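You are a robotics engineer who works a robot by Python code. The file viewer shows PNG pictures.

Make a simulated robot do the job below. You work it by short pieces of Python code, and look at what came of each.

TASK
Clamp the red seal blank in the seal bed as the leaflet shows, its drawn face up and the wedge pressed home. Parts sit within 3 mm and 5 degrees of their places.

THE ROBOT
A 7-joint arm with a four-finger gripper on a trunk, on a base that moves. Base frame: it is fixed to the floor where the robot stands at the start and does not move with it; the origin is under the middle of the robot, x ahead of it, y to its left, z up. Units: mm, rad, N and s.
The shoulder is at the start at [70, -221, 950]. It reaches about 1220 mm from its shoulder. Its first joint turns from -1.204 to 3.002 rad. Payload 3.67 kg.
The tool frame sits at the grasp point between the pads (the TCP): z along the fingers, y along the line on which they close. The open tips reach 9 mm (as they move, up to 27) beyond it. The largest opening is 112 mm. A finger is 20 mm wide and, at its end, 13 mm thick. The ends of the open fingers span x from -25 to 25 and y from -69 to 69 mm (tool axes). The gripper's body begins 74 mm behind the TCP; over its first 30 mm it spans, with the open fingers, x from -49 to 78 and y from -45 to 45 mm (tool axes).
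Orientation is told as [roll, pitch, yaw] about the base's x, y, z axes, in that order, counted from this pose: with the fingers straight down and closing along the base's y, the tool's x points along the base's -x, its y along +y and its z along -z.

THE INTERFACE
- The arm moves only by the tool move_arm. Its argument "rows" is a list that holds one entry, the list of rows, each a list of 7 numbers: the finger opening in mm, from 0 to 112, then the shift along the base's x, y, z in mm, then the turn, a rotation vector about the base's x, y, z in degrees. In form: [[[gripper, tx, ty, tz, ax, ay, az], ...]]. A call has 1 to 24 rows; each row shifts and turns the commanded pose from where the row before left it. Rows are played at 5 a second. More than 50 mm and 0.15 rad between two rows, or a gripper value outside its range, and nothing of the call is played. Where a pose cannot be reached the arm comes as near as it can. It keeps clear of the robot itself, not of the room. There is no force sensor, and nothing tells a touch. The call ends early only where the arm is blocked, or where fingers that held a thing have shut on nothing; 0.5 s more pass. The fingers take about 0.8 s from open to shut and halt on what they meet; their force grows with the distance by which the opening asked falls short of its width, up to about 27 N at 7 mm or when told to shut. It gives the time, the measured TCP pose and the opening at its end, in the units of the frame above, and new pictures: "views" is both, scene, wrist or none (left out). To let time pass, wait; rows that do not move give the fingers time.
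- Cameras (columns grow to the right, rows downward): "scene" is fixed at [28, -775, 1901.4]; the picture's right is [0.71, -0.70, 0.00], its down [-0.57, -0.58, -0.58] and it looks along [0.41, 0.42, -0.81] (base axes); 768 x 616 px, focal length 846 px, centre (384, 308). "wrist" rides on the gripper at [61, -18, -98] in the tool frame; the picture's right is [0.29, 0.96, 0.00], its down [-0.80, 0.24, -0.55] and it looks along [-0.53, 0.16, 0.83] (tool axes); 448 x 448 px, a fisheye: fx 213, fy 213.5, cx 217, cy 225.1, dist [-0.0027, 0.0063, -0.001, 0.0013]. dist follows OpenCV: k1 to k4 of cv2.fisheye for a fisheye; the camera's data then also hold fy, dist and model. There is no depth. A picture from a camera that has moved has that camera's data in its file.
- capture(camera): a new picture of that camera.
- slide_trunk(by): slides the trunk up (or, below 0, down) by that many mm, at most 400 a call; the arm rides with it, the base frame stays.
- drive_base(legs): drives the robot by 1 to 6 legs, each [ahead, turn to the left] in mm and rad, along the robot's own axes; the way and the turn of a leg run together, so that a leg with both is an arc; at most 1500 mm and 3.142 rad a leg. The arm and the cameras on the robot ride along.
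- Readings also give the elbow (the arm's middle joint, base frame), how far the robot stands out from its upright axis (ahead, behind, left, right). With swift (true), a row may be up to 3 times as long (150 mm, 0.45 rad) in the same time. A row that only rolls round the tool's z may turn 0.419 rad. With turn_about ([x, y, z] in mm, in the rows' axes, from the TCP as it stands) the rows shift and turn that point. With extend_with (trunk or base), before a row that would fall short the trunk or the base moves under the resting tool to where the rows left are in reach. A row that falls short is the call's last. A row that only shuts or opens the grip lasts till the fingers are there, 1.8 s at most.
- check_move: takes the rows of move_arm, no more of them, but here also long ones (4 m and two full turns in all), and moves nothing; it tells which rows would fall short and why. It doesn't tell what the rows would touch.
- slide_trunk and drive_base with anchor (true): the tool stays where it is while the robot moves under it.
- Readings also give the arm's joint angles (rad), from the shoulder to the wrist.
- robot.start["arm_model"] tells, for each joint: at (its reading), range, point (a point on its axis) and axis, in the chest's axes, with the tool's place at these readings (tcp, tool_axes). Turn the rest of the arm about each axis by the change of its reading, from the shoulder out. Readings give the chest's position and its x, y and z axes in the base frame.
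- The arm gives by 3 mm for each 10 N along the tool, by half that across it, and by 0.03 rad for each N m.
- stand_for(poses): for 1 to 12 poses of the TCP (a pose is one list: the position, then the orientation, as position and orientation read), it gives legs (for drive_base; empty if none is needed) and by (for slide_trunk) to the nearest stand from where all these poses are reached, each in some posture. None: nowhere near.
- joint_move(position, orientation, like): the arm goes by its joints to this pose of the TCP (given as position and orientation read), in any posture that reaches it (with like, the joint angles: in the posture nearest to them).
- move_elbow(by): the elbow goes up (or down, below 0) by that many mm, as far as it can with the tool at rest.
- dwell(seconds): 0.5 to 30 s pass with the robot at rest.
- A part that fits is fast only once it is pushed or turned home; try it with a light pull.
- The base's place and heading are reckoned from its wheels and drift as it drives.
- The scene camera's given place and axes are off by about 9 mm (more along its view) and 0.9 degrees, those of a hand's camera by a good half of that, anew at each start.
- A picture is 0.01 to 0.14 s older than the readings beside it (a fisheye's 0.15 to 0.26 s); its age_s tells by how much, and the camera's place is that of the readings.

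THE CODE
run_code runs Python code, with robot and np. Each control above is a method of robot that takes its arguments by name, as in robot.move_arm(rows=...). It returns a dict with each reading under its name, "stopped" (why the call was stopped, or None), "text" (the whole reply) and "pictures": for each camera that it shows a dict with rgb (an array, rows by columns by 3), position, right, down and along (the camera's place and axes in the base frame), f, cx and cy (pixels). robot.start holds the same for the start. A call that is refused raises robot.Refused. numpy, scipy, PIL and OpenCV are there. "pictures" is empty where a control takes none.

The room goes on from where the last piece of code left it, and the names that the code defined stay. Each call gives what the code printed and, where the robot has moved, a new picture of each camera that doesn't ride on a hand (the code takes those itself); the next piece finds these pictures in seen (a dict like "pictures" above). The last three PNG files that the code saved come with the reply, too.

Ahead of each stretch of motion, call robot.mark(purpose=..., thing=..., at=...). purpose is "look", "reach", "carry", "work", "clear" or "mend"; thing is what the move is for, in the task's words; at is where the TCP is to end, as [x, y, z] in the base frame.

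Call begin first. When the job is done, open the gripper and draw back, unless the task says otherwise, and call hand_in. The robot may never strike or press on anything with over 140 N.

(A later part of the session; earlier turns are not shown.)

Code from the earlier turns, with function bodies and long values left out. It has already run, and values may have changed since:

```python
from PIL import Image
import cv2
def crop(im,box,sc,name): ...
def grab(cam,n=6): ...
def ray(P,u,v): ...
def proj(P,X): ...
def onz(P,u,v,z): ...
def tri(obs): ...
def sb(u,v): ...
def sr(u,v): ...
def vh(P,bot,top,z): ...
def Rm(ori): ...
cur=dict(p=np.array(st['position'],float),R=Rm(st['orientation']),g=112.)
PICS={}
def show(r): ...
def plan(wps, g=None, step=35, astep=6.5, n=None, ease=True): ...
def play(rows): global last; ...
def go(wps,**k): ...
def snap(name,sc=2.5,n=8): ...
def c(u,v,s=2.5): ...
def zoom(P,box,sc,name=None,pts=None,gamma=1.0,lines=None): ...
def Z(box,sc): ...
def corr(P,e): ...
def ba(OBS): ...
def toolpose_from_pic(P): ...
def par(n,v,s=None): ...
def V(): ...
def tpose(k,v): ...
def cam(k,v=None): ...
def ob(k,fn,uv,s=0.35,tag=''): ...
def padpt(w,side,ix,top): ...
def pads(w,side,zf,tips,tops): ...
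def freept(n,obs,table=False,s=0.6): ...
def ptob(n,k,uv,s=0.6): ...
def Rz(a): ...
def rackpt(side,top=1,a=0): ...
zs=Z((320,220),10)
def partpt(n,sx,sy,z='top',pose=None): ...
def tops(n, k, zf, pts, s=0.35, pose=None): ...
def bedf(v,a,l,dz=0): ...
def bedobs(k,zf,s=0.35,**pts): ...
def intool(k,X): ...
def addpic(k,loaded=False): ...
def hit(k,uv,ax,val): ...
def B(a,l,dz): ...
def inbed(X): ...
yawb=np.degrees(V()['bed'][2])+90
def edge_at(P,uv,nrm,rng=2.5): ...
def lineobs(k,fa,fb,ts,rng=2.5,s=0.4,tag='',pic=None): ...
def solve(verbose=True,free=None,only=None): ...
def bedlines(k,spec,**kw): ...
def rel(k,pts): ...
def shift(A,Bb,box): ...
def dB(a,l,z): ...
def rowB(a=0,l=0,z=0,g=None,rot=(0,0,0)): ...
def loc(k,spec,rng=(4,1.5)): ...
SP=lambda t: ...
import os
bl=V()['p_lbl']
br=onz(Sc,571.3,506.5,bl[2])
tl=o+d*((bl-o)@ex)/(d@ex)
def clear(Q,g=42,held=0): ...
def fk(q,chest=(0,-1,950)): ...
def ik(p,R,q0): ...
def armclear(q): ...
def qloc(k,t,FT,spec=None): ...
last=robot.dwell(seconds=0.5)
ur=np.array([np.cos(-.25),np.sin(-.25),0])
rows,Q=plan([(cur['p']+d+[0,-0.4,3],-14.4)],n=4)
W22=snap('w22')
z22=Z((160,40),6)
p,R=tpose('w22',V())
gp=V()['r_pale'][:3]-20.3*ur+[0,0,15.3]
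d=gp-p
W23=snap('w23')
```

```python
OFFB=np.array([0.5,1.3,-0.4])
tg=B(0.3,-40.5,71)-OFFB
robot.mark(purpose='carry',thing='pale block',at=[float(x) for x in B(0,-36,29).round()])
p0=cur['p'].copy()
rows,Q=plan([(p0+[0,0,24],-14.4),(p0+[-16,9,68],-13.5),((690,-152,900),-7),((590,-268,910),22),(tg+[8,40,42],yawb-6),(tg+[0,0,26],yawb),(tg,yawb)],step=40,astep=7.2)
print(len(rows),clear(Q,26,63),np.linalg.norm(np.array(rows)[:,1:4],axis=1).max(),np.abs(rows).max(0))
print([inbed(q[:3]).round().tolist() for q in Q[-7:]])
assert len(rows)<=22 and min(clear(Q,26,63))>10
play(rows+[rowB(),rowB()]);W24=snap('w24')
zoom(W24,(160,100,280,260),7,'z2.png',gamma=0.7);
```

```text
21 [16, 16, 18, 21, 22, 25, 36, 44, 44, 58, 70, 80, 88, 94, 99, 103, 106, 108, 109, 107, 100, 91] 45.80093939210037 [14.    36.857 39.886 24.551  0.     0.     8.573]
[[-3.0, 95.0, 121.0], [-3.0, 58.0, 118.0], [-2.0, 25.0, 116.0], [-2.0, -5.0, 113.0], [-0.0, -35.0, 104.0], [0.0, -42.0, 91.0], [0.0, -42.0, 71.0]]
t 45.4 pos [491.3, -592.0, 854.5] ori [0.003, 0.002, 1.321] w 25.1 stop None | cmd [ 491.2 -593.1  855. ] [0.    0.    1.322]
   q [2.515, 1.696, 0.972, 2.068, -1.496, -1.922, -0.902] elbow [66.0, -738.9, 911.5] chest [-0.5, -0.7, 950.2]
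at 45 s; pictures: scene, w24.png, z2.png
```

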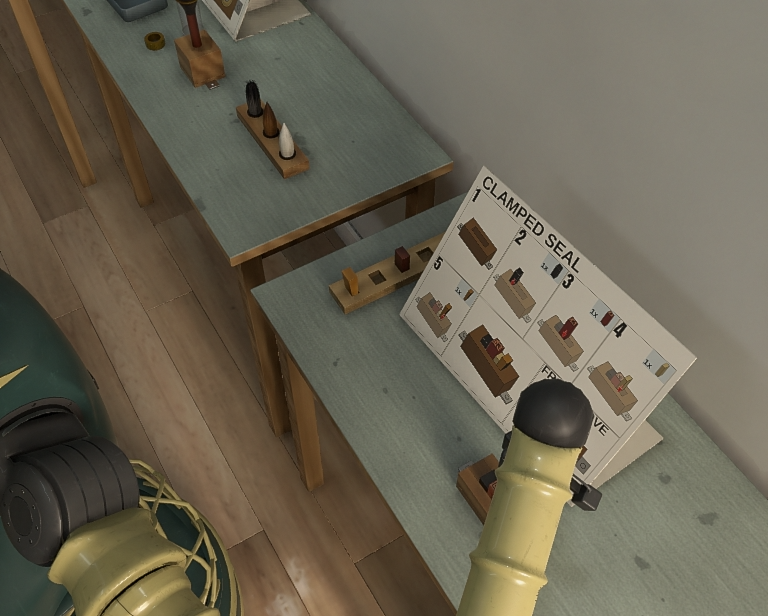

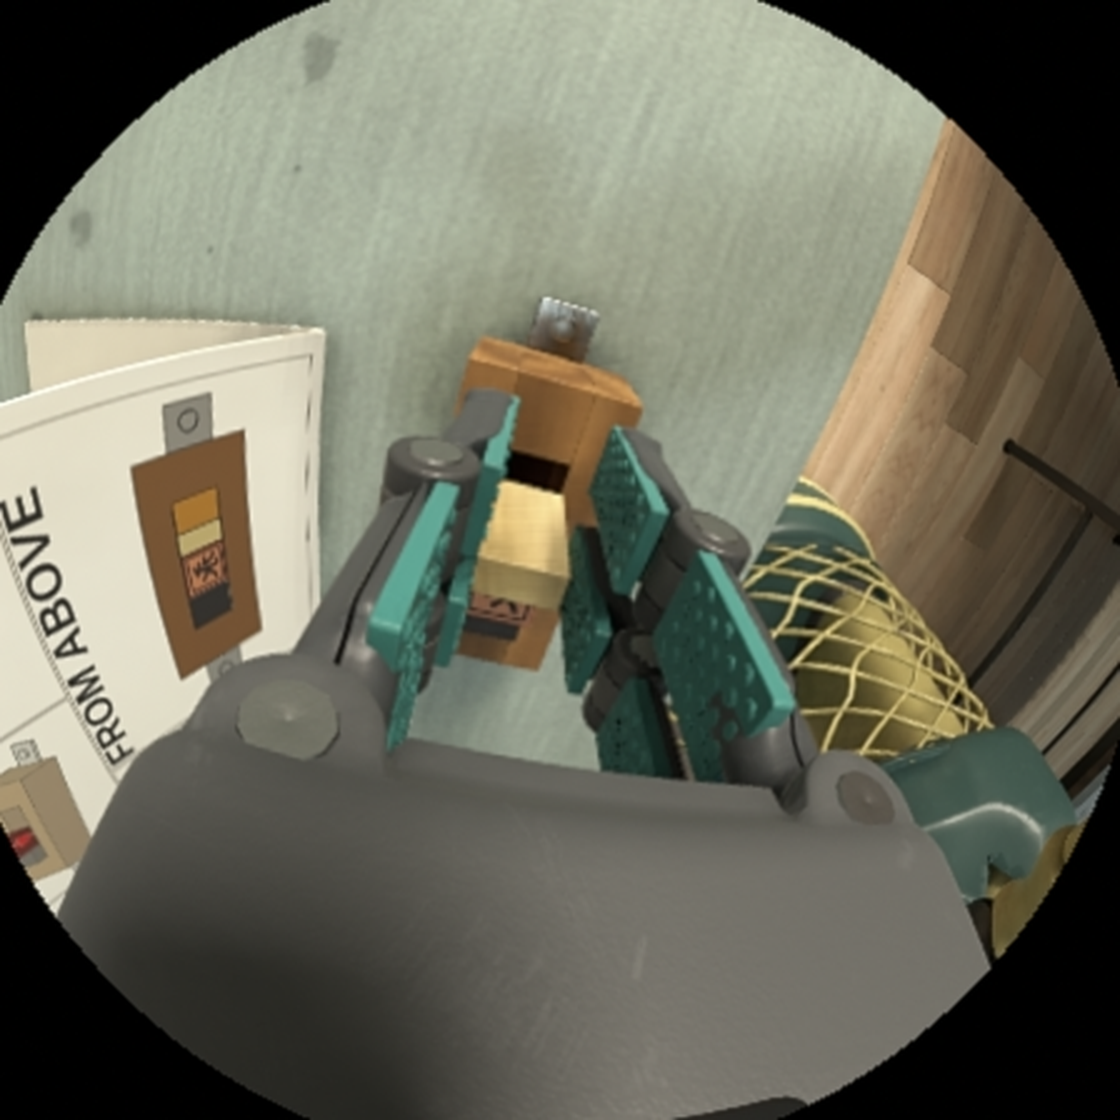

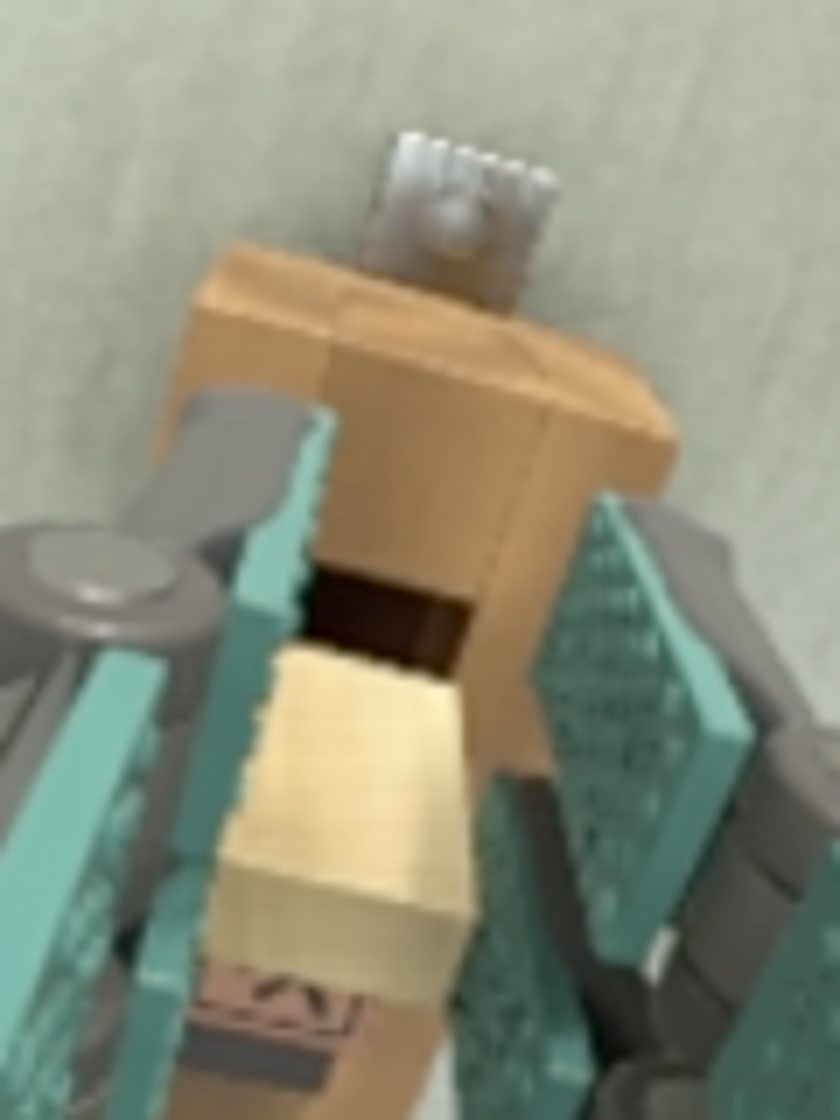

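```python
SP2=[('snr','snl',.05,.13,2),('sfr','snr',.3,.8,3),('fr','fl',.03,.1,2),('nr','nl',.015,.035,2),('bfr','bnr',.08,.92,2),('bfr','bnr',.18,.82,2),('fl','nl',.5,.9,3),('nr','nl',.8,.95,2)]
loc('w24',SP2,rng=(3,1.5));z24=Z((160,100),7)
for p in [(225,851),(476,914),(207,957),(440,1008)]: print(p,hit('tool',z24(*p),2,14.5))
for p in [(283,641),(459,685)]: print(p,hit('tool',z24(*p),2,62.5))
f=hit('tool',z24(459,685),2,62.5);FT=[f,f-[0,24.6,0],f-[11.9,0,0],hit('tool',z24(440,1008),2,14.5)]
rel('w24',FT)
# sub-pixel side edge of the held block
for z in (35,45,55):
    C=cam('tool');uv=proj(C,[-14.5,12.3,z])[0];dd=proj(C,[-14.5,12.3,z+1])[0]-uv;dd/=np.linalg.norm(dd)
    e,g_,o_=edge_at(W24,uv,np.array([-dd[1],dd[0]]));print(z,hit('tool',e,2,z),g_)
```

```text
w24 pic pose [ 492.4 -591.3  853.9] [ 0.002 -0.002  1.322] read [ 491.3 -592.   854.5] [0.003 0.002 1.321]
w24 snr-snl [-0.2, -0.2]
w24 sfr-snr [0.9, 1.0, 0.9]
w24 fr-fl [0.1, 0.4]
w24 nr-nl [-0.4, -0.5]
w24 bfr-bnr [-0.0, 1.9]
w24 bfr-bnr [-0.1, 0.5]
w24 fl-nl [0.8, 1.0, 0.7]
w24 nr-nl [-2.6, 0.1]
e_w24 [-0.064 -0.365 -0.979 -0.    -0.     0.   ] +- [0.17 0.26 0.43 0.   0.   0.  ]
cost 16.3 w24 0.48 [('bfr-bnr', [-1.4, 0.0]), ('nr-nl', [2.3, 0.0])]; 
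w24 snr-snl [0.0, 0.1]
w24 sfr-snr [0.1, 0.2, 0.1]
w24 fr-fl [0.1, 0.3]
w24 nr-nl [0.0, 0.0]
w24 bfr-bnr [-0.5, 1.4]
w24 bfr-bnr [-0.6, 0.0]
w24 fl-nl [0.0, 0.1, -0.1]
w24 nr-nl [0.6, 0.4]
e_w24 [-0.176 -0.289 -0.967  0.    -0.     0.001] +- [0.17 0.25 0.42 0.   0.   0.  ]
cost 3.9 w24 0.16 ; 
(225, 851) [-13.86 -11.61  14.5 ]
(476, 914) [-14.09  12.64  14.5 ]
(207, 957) [-26.09 -10.61  14.5 ]
(440, 1008) [-25.73  12.75  14.5 ]
(283, 641) [-13.79  -8.99  62.5 ]
(459, 685) [-13.5   12.99  62.5 ]
tcp in bed [  0.29 -40.61  69.65] rot [ 0.01  0.15 -0.07]
   [-13.5   12.99  62.5 ] [-12.85 -27.08   7.19]
   [-13.5  -11.61  62.5 ] [ 11.75 -27.11   7.13]
   [-25.4   12.99  62.5 ] [-12.83 -15.18   7.19]
   [-25.73  12.75  14.5 ] [-12.47 -14.86  55.19]
35 [-14.25  12.92  35.  ] 55.609585315532655
45 [-14.29  12.81  45.  ] 81.98642112101395
55 [-14.19  13.06  55.  ] 96.49126696297552
at 45 s; pictures: none, as the robot has not moved
```

```python
SP2=[('snr','snl',.05,.13,2),('sfr','snr',.3,.8,3),('fr','fl',.03,.08,2),('nr','nl',.015,.035,2),('bfr','bnr',.15,.7,2),('fl','nl',.5,.8,3)]
play([rowB(0.3,1.5,-4.5),rowB(),rowB()]);P=qloc('w25',0,FT,SP2);zoom(P,(160,100,280,270),7,'z2.png',gamma=0.7);
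```

```text
t 46.0 pos [493.3, -590.8, 849.6] ori [0.003, 0.002, 1.321] w 25.1 stop None | cmd [ 491.9 -591.7  850.5] [0.    0.    1.322]
   q [2.512, 1.696, 0.969, 2.07, -1.497, -1.913, -0.901] elbow [66.0, -738.9, 911.5] chest [-0.5, -1.0, 950.2]
['e_w25 [-0.393 -0.403 -0.386  0.     0.     0.   ] +- [0.17 0.25 0.4  0.   0.   0.  ]', 'cost 1.2 w25 0.09 ; ']
tcp in bed [  1.08 -38.75  66.37] rot [-0.02  0.16 -0.13]
   [-13.5   12.99  62.5 ] [-12.06 -25.23   3.9 ]
   [-13.5  -11.61  62.5 ] [ 12.54 -25.29   3.84]
   [-25.4   12.99  62.5 ] [-12.03 -13.33   3.9 ]
   [-25.73  12.75  14.5 ] [-11.65 -12.99  51.9 ]
at 46 s; pictures: scene, z2.png
```

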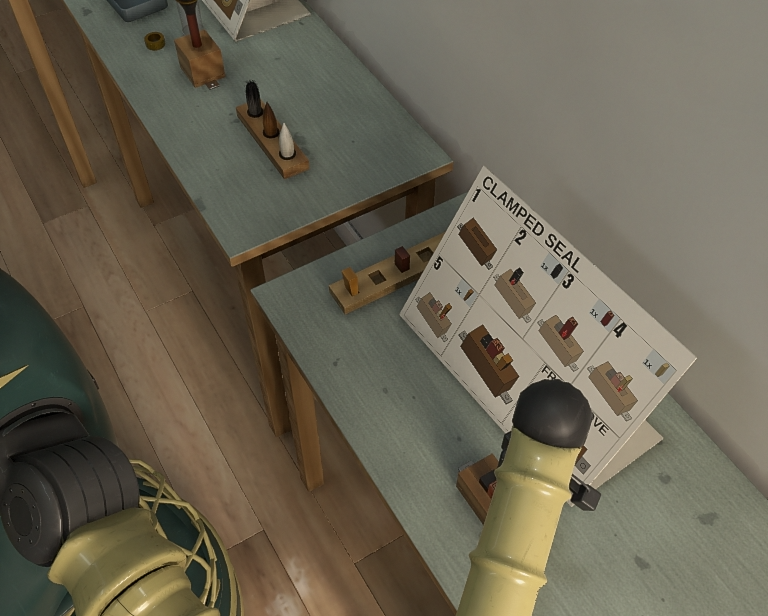

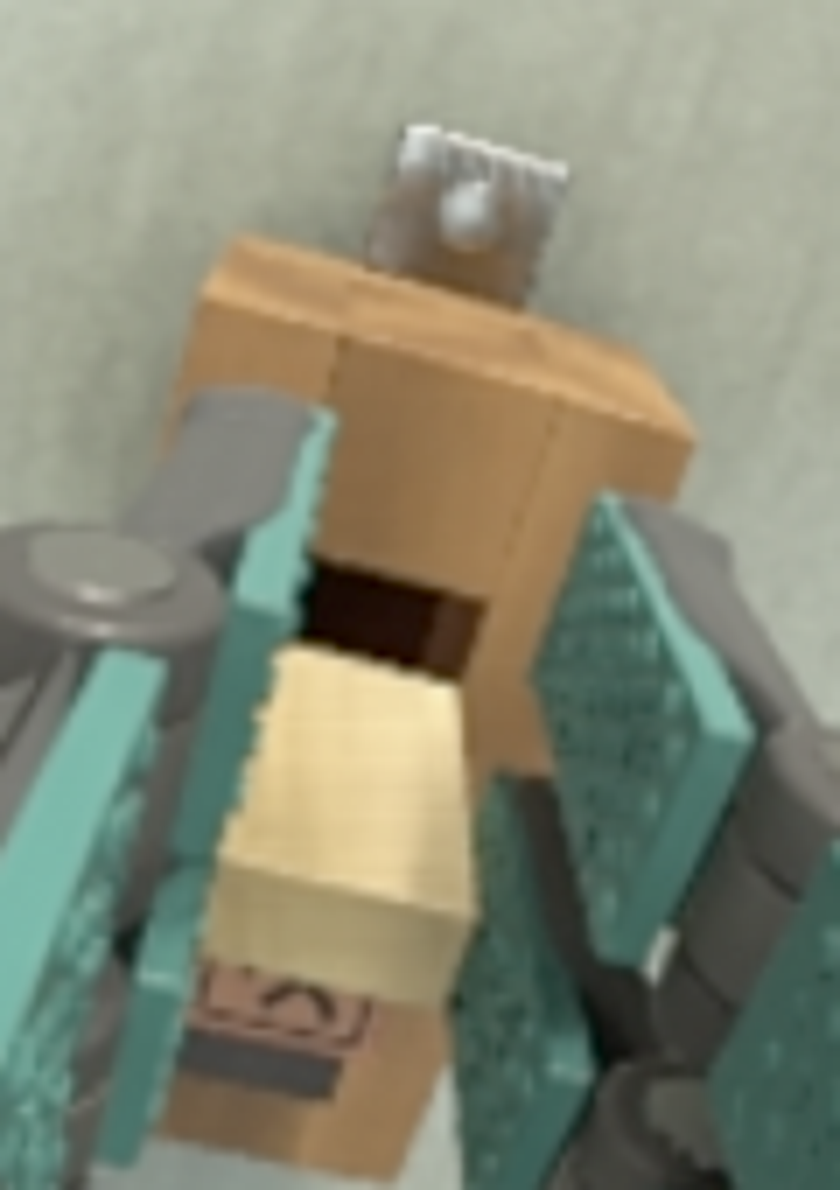

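```python
r=play([rowB(-0.15,0,-2.5),rowB(0,0,-3),rowB(0,0.3,-4),rowB(0,0.3,-4)])
assert r['position'][2]-cur['p'][2]<2.5
play([rowB(0,0.6,-8),rowB(0,0.8,-8),rowB(0,0.4,-5),rowB(),rowB()])
SP3=[('snr','snl',.05,.13,2),('sfr','snr',.3,.8,3),('fr','fl',.03,.07,2),('nr','nl',.015,.035,2),('bfr','bnr',.15,.7,2),('fl','nl',.5,.8,3)]
P=qloc('w26',0,FT,SP3);zoom(P,(160,100,290,300),6,'z2.png',gamma=0.7);
```

```text
t 47.2 pos [492.5, -588.6, 838.6] ori [0.005, 0.002, 1.321] w 25.1 stop None | cmd [ 491.9 -591.1  837. ] [0.    0.    1.322]
   q [2.499, 1.705, 0.955, 2.079, -1.513, -1.895, -0.902] elbow [61.4, -738.4, 907.6] chest [-0.4, -0.9, 950.2]
t 48.3 pos [493.2, -588.2, 816.0] ori [0.005, 0.0, 1.323] w 25.1 stop None | cmd [ 492.3 -589.4  816. ] [0.    0.    1.322]
   q [2.48, 1.717, 0.934, 2.089, -1.538, -1.862, -0.906] elbow [57.1, -741.3, 898.6] chest [-0.5, -1.0, 950.2]
['e_w26 [ 0.491  0.337 -0.498 -0.    -0.     0.   ] +- [0.13 0.21 0.32 0.   0.   0.  ]', 'cost 1.8 w26 0.12 ; ']
tcp in bed [  0.67 -36.07  31.53] rot [ 0.07  0.27 -0.03]
   [-13.5   12.99  62.5 ] [-12.61 -22.48 -30.89]
   [-13.5  -11.61  62.5 ] [ 11.99 -22.5  -31.  ]
   [-25.4   12.99  62.5 ] [-12.6  -10.58 -30.87]
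   [-25.73  12.75  14.5 ] [-12.14 -10.31  17.13]
at 48 s; pictures: scene, z2.png
```

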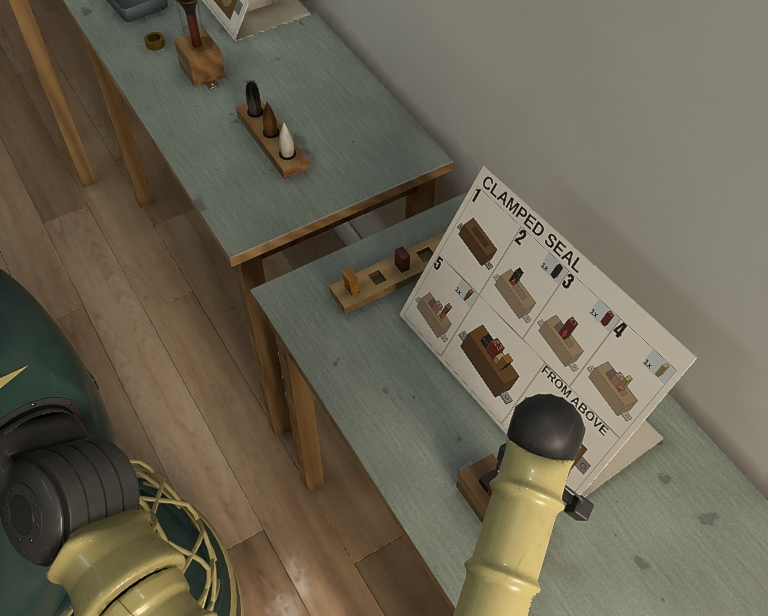

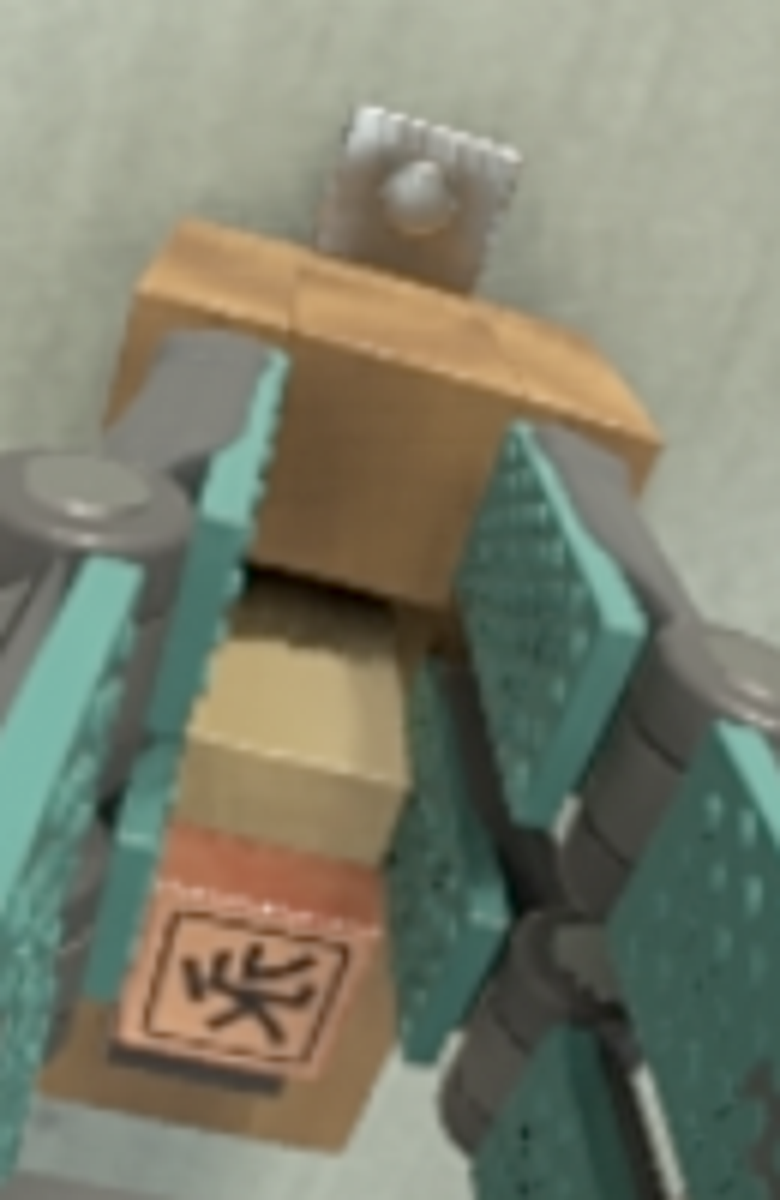

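```python
play([rowB(0,1.5,-2.3)])
robot.mark(purpose='clear',thing='pale block',at=[float(x) for x in (cur['p']+[0,0,45]).round()])
play([rowB(g=40)])
SP4=[('sfr','snr',.2,.8,3),('fr','fl',.015,.04,2),('bfr','bnr',.15,.7,3),('fl','nl',.4,.8,3),('bnr','nr',.3,.7,2),('bfr','fr',.3,.7,2)]
P=qloc('w27',0,[],SP4);zoom(P,(160,100,290,300),6,'z2.png',gamma=0.7);
```

```text
t 48.8 pos [493.4, -586.4, 812.7] ori [0.003, 0.002, 1.321] w 25.1 stop None | cmd [ 492.7 -587.9  813.7] [0.    0.    1.322]
   q [2.478, 1.717, 0.93, 2.093, -1.541, -1.857, -0.901] elbow [57.1, -741.3, 898.6] chest [-0.5, -1.1, 950.2]
t 49.3 pos [492.9, -586.7, 813.6] ori [0.003, 0.002, 1.321] w 40.2 stop None | cmd [ 492.7 -587.9  813.7] [0.    0.    1.322]
   q [2.477, 1.717, 0.93, 2.094, -1.541, -1.855, -0.899] elbow [57.1, -741.3, 898.6] chest [-0.5, -1.0, 950.2]
['e_w27 [ 0.545  0.718 -0.509 -0.    -0.     0.   ] +- [0.15 0.16 0.31 0.   0.   0.  ]', 'cost 2.7 w27 0.14 ; ']
tcp in bed [  0.18 -33.69  28.95] rot [-0.02  0.16 -0.15]
at 49 s; pictures: scene, z2.png
```

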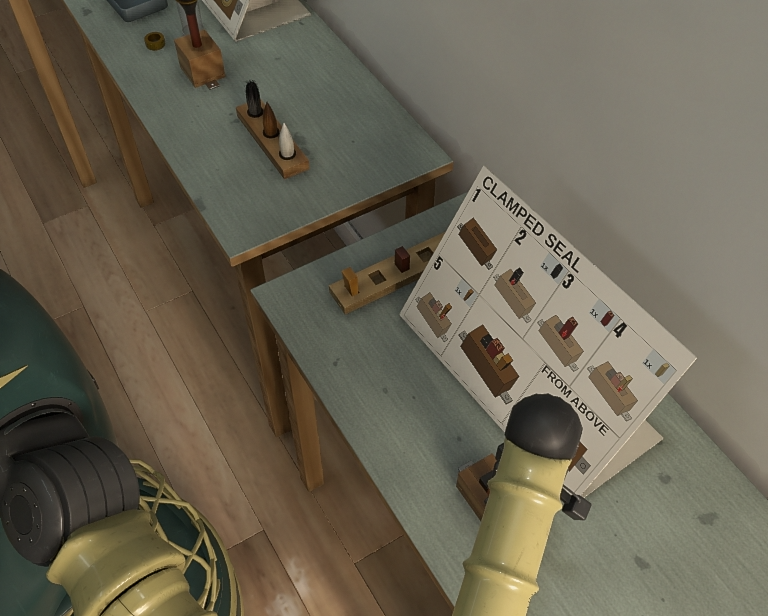

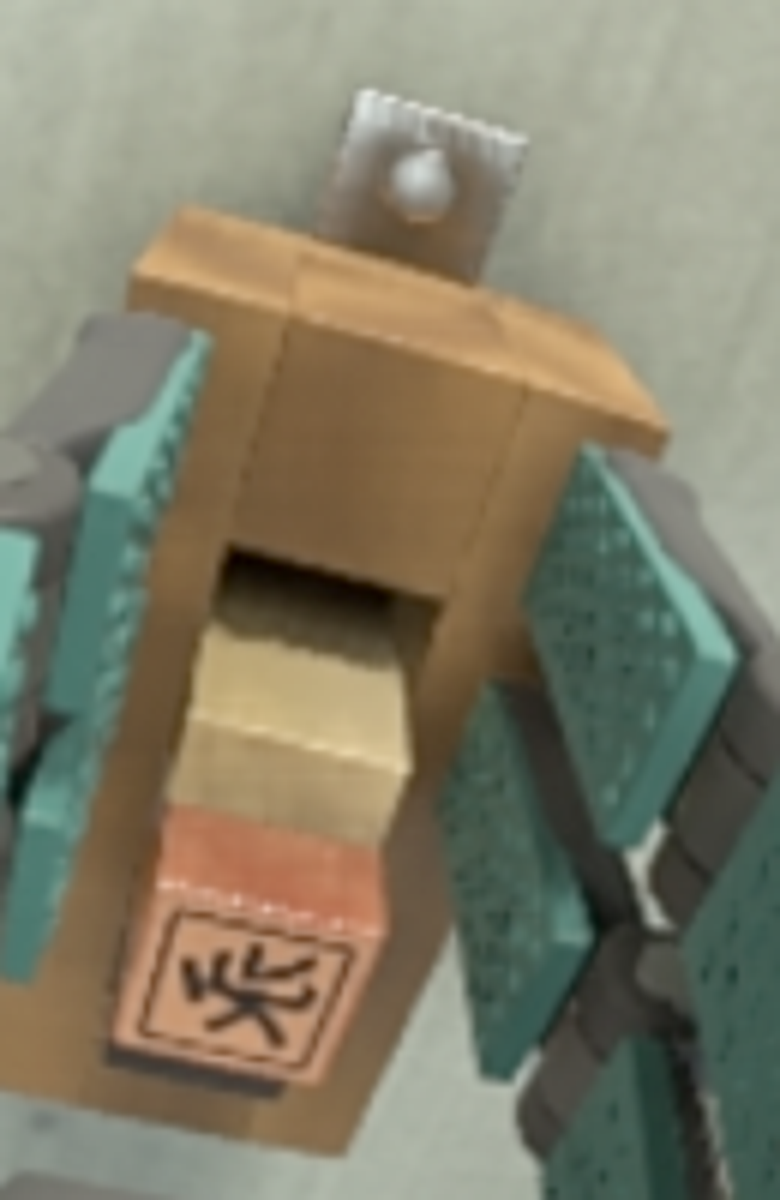

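```python
z27=Z((160,100),6)
for p in [(192,712),(414,769),(168,801),(382,850)]: print(inbed(onz(cam('w27'),*z27(*p),V()['bed'][3]+14)).round(1))
gp=V()['r_wedge'][:3]-17*ur+[0,0,9]
robot.mark(purpose='reach',thing='wedge',at=[float(x) for x in gp.round()])
OFF=np.array([0.5,1.5,0.5]);p0=cur['p'].copy()
rows,Q=plan([(p0+[0,0,34],yawb),(p0+[8,40,66],yawb-6),((560,-290,890),15),(gp-OFF+[-6,-16,52],-12.5),(gp-OFF+[0,0,32],-14.4),(gp-OFF+[0,0,14],-14.4)],step=36,astep=6.8,g=40)
print(len(rows),clear(Q,40),[inbed(q[:3]).round().tolist() for q in Q[:6]],Q[-5:,:3].round());assert len(rows)<=22 and min(clear(Q,40))>10
play(rows+[rowB(),rowB()]);W28=snap('w28');addpic('w28',loaded=True)
zoom(W28,(160,130,290,290),7,'z1.png',gamma=0.8);
PICS['s4']=grab('scene');zoom(PICS['s4'],(465,455,535,530),14,'z3.png',gamma=0.5);
```

```text
[ 12.3 -21.7  14. ]
[-12.6 -21.2  14. ]
[12.4 -9.6 14. ]
[-12.6  -9.7  14. ]
20 [64, 72, 81, 89, 94, 93, 92, 91, 91, 90, 90, 91, 91, 92, 92, 91, 88, 85, 84, 79, 72] [[0.0, -36.0, 30.0], [0.0, -36.0, 47.0], [0.0, -36.0, 65.0], [-0.0, -23.0, 84.0], [-2.0, 4.0, 96.0], [-3.0, 29.0, 98.0]] [[ 590. -172.  874.]
 [ 596. -148.  867.]
 [ 602. -130.  857.]
 [ 606. -122.  840.]
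 [ 606. -122.  824.]]
t 53.8 pos [609.4, -118.5, 824.8] ori [0.0, 0.0, -0.25] w 40.2 stop None | cmd [ 605.7 -121.8  824.5] [ 0.     0.    -0.251]
   q [2.269, 0.682, 0.948, 2.114, -1.168, -1.204, 1.435] elbow [406.5, -525.0, 1206.0] chest [-0.4, -0.5, 950.4]
w28 pic pose [ 609.4 -117.8  823.4] [ 0.002 -0.    -0.248] read [ 609.4 -118.5  824.8] [ 0.    0.   -0.25]
at 54 s; pictures: scene, w28.png, z1.png, z3.png
```

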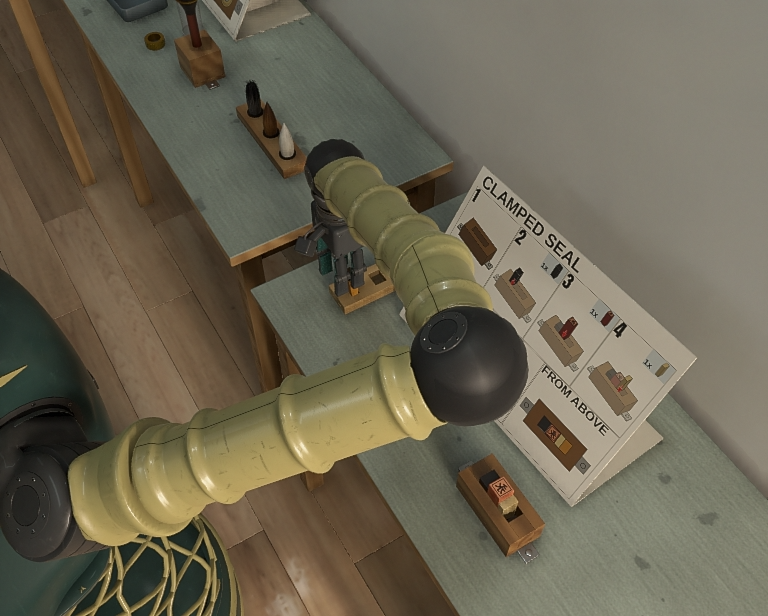

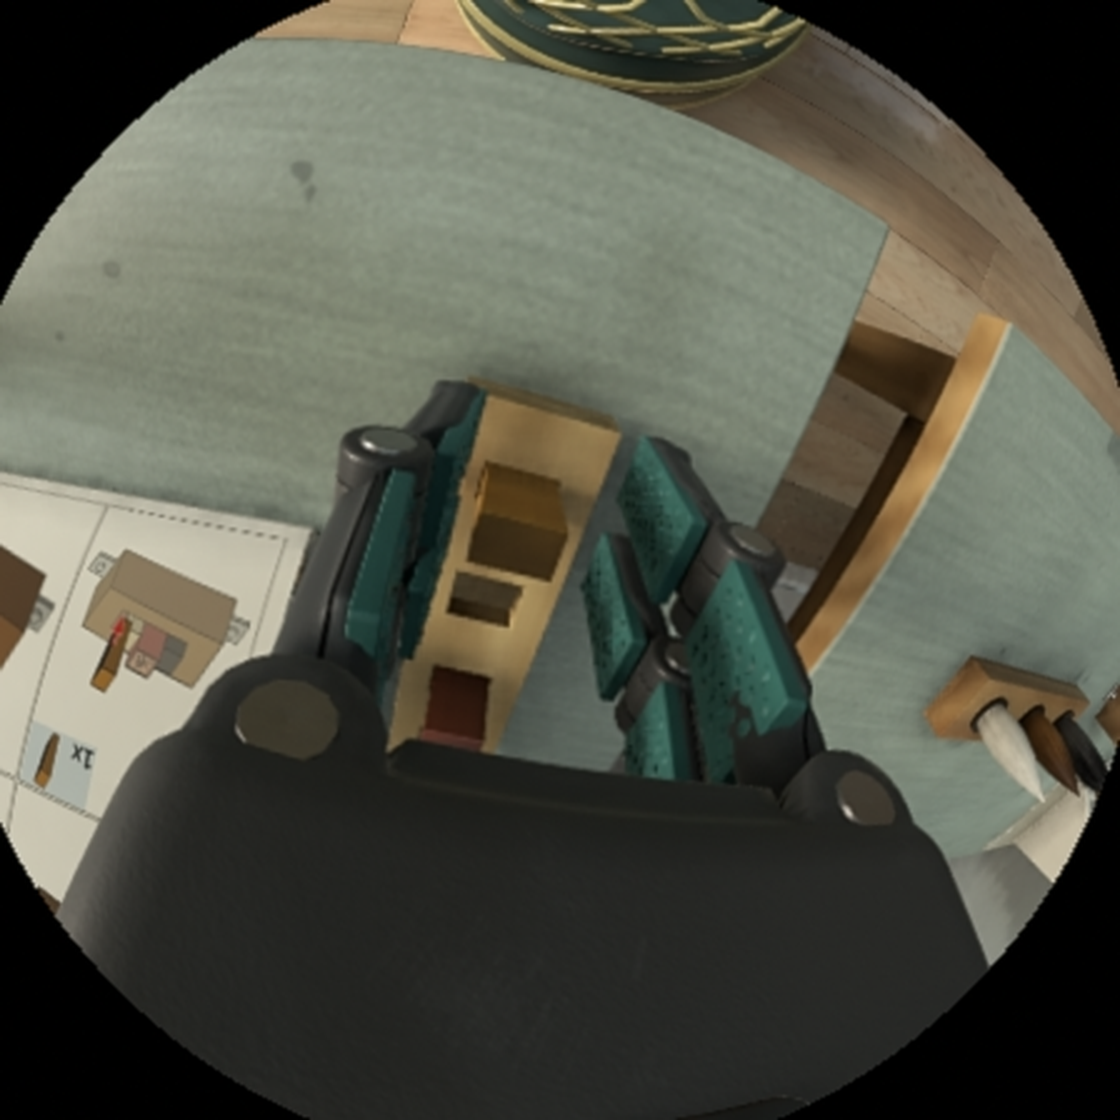

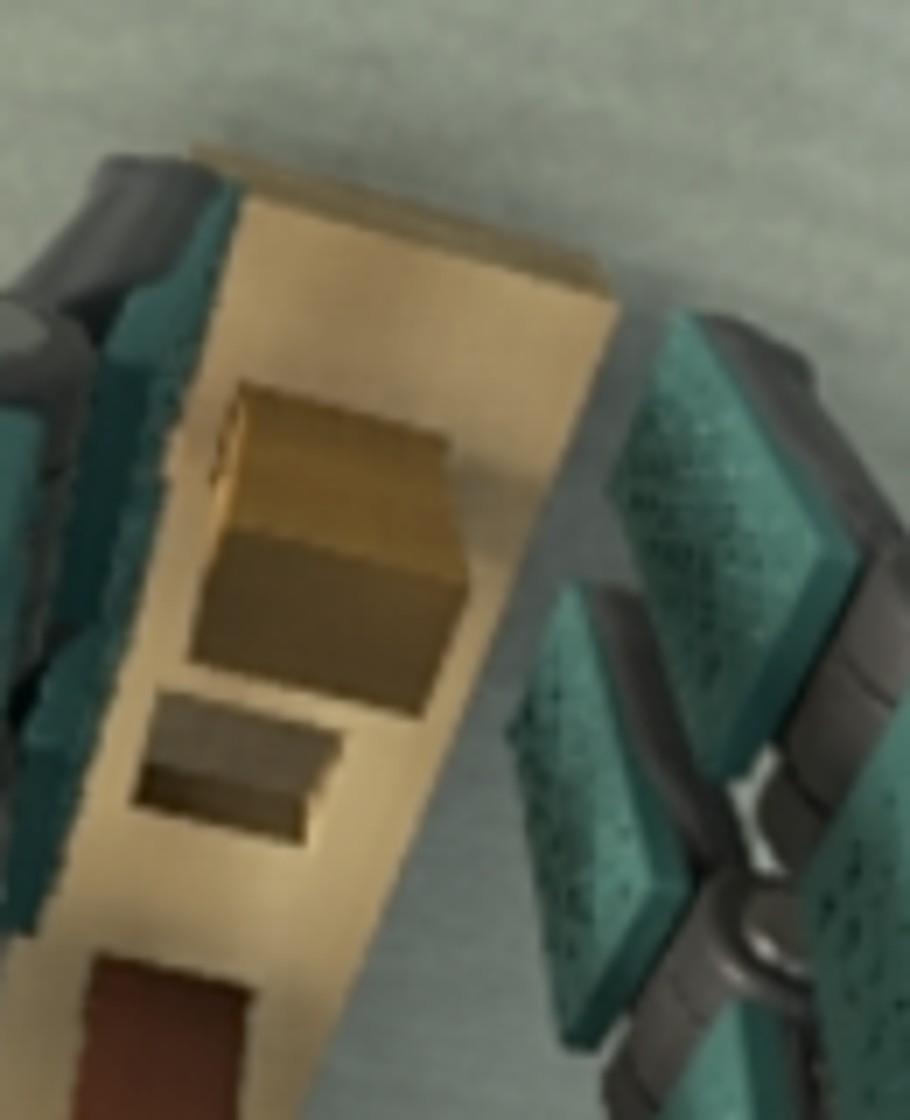

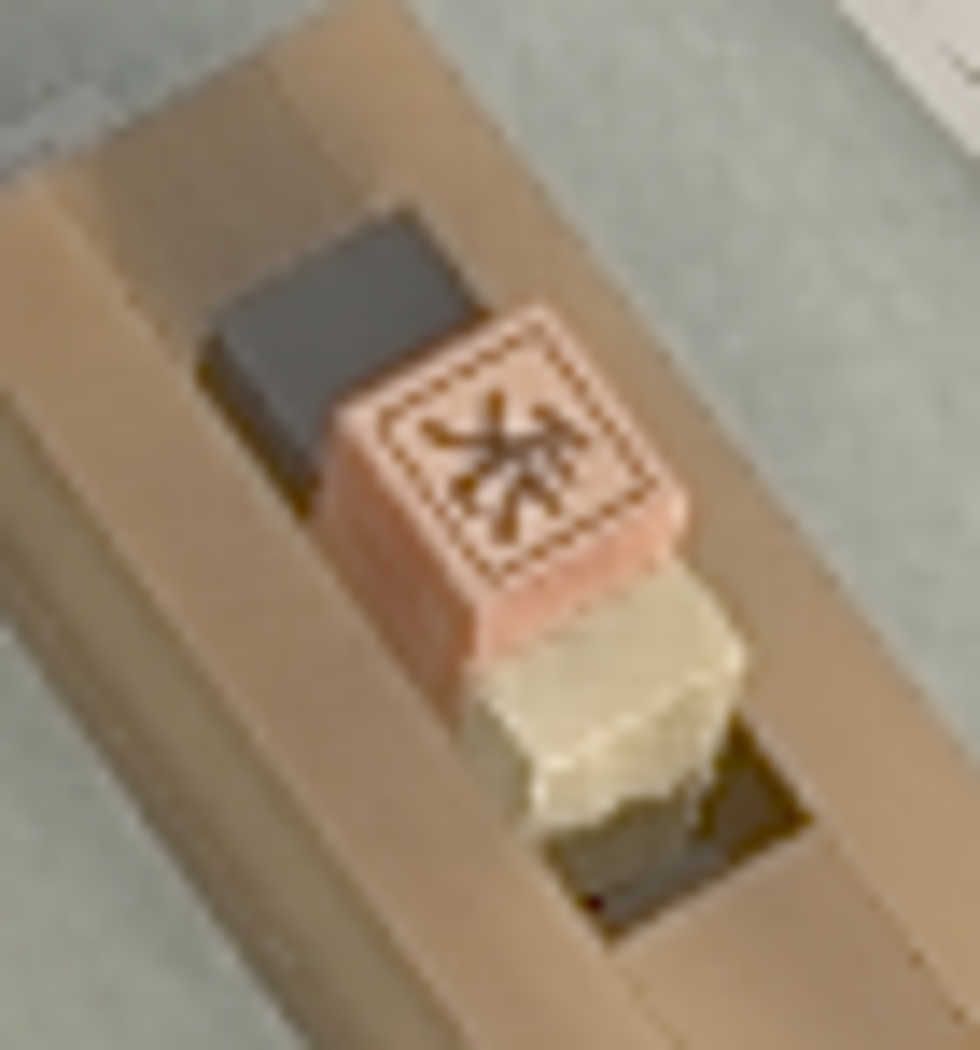

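```python
z28=Z((160,130),7)
tops('wedge','w28',z28,[(473,587),(222,524),(187,661),(423,720)])
ob('w28',rackpt(1),z28(623,303),.5,'rack');ptob('A','w28',c(890,227));ptob('sp1','w28',c(302,170));ptob('sp2','w28',c(112,270));ptob('sp3','w28',c(60,336));ptob('lbl','w28',c(313,530))
solve(verbose=['mount','r_wedge','d_wedge','e_w28','bed','bdim'])
print(intool('w28',V()['r_wedge'][:3]));p,R=tpose('w28',V())
gp=V()['r_wedge'][:3]-17*ur+[0,0,9];d=gp-p;print(gp,d)
# wedge side face from the scene picture
wc=V()['r_wedge'];Rw=Rz(wc[3])
for q in [(293,605),(378,565),(322,757),(384,735),(308,680),(381,650)]:
    o,dd=ray(cam('s'),*zs(*q));o=Rw.T@(o-wc[:3]);dd=Rw.T@dd;print(q,(o+dd*(-12.2-o[1])/dd[1]).round(1))
# rectified leaflet icon of the wedge
def leafview(k,a0,a1,b0,b1,sc=8):
    e1=(br-bl)/np.linalg.norm(br-bl);e2=(tl-bl)/np.linalg.norm(tl-bl)
    A,Bq=np.meshgrid(np.arange(a0,a1,1/sc),np.arange(b1,b0,-1/sc));X=bl+A.reshape(-1,1)*e1+Bq.reshape(-1,1)*e2
    uv=proj(cam(k),X).reshape(*A.shape,2).astype(np.float32);return cv2.remap(PICS[k]['rgb'],uv[...,0],uv[...,1],cv2.INTER_CUBIC)
Image.fromarray(leafview('w3',0,120,0,145)).save('z1.png')
```

```text
mount [-0.806  0.126 -2.512  0.005  0.008  0.008] +- [0.28 0.22 0.59 0.   0.   0.  ]
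r_wedge [ 622.737 -124.426  801.916   -0.251] +- [0.37 0.3  0.7  0.  ]
d_wedge [16.469 24.227] +- [0.12 0.13]
bed [ 501.359 -552.458   -0.248  783.86 ] +- [0.21 0.34 0.   0.7 ]
bdim [ 59.717 124.328  25.719  35.172 -35.349  30.907 -23.434] +- [0.18 0.35 0.09 0.21 0.12 1.   0.32]
e_w28 [-0.075 -0.772  0.063 -0.002 -0.     0.   ] +- [0.34 0.31 0.41 0.   0.   0.  ]
cost 204.0 tool 0.42 ; s 0.29 ; w0 0.58 ; w1 0.26 ; w2 0.28 ; w3 0.3 ; w4 0.36 ; w6 0.17 ; w7 0.09 ; w5 0.43 [('wedge-1-1', [-1.4, -0.1])]; w7c 0.11 ; w12 0.39 [('dred-11', [0.0, 1.2])]; w11 0.13 ; s2 0.24 ; w13 0.31 ; w21 0.25 ; w20 0.15 ; s3 0.26 ; w22 0.31 ; w28 0.38 ; w8 0.08 ; w9 0.1 ; w10 0.08 ; w15 0.08 ; w17 0.06 ; w18 0.08 ; w19 0.06 ; w24 0.14 ; w25 0.08 ; w26 0.11 ; w27 0.14 ; 
[-14.335  -1.991  22.239]
[ 606.266 -120.221  810.916] [ -3.057  -1.274 -13.228]
(293, 605) [ -7.3 -12.2  -0.1]
(378, 565) [  8.8 -12.2   0. ]
(322, 757) [ -3.1 -12.2 -44.4]
(384, 735) [  8.9 -12.2 -46.5]
(308, 680) [ -5.2 -12.2 -21.8]
(381, 650) [  8.9 -12.2 -22.9]
at 54 s; pictures: z1.png
```

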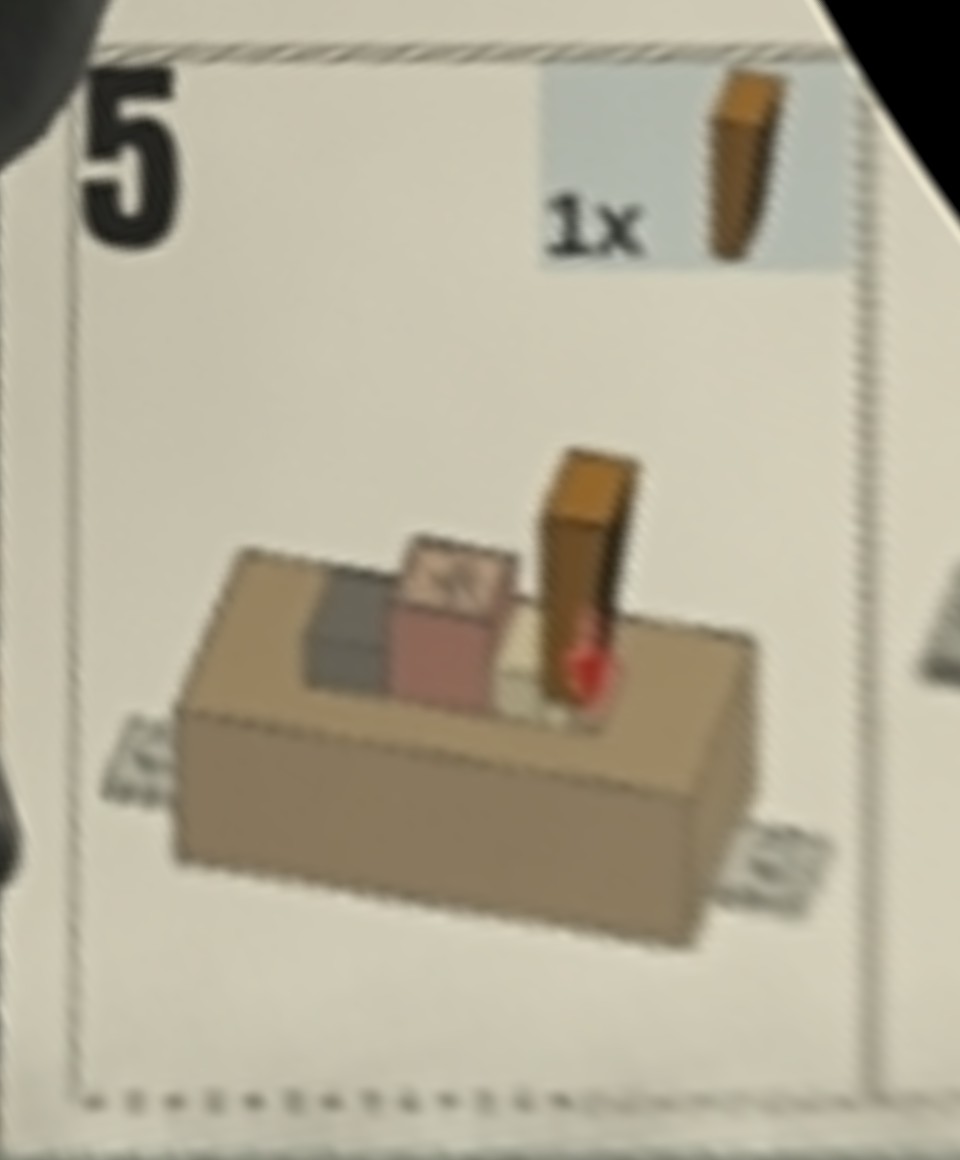

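```python
dd=d*[0.85,0.9,1]
play([[40,*map(float,dd*0.6),0,0,0],[40,*map(float,dd*0.4),0,0,0],[14,0,0,0,0,0,0]])
assert 20<last['width']<28
OFFB=np.array([0.5,1.2,-1.2])
tg=B(0.5,-51.5,74)-OFFB
robot.mark(purpose='carry',thing='wedge',at=[float(x) for x in B(0,-47,36).round()])
p0=cur['p'].copy()
rows,Q=plan([(p0+[0,0,24],-14.4),(p0+[-8,-25,58],-10),((560,-290,895),18),(tg+[8,40,42],yawb-6),(tg+[0,0,26],yawb),(tg,yawb)],step=38,astep=7)
print(len(rows),clear(Q,26,66),np.linalg.norm(np.array(rows)[:,1:4],axis=1).max(),np.abs(rows).max(0))
print([inbed(q[:3]).round().tolist() for q in Q[-7:]],Q[:5,:3].round())
assert len(rows)<=22 and min(clear(Q,26,66))>10
play(rows+[rowB(),rowB()]);W29=snap('w29')
zoom(W29,(160,110,280,280),7,'z2.png',gamma=0.7);
```

```text
t 55.0 pos [605.5, -121.4, 809.4] ori [0.002, 0.0, -0.25] w 25.1 stop None | cmd [ 603.1 -123.   811.2] [ 0.     0.    -0.251]
   q [2.26, 0.684, 0.93, 2.129, -1.189, -1.18, 1.447] elbow [410.3, -528.7, 1201.9] chest [-0.4, -0.6, 950.3]
18 [71, 77, 80, 77, 73, 75, 79, 83, 86, 89, 93, 97, 101, 105, 108, 111, 109, 102, 93] 40.790976106715625 [14.     9.449 39.663 20.84   0.     0.     7.835]
[[-5.0, 83.0, 116.0], [-4.0, 47.0, 117.0], [-3.0, 14.0, 117.0], [-2.0, -16.0, 117.0], [-0.0, -47.0, 108.0], [0.0, -53.0, 94.0], [0.0, -53.0, 75.0]] [[ 603. -123.  811.]
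 [ 603. -123.  829.]
 [ 601. -128.  850.]
 [ 595. -147.  869.]
 [ 589. -171.  878.]]
t 59.5 pos [490.3, -599.6, 859.2] ori [0.001, 0.0, 1.324] w 25.1 stop None | cmd [ 488.7 -603.7  859.1] [0.    0.    1.322]
   q [2.557, 1.705, 0.951, 2.056, -1.501, -1.944, -0.92] elbow [66.1, -740.3, 905.9] chest [0.9, -0.4, 949.7]
at 60 s; pictures: scene, w29.png, z2.png
```

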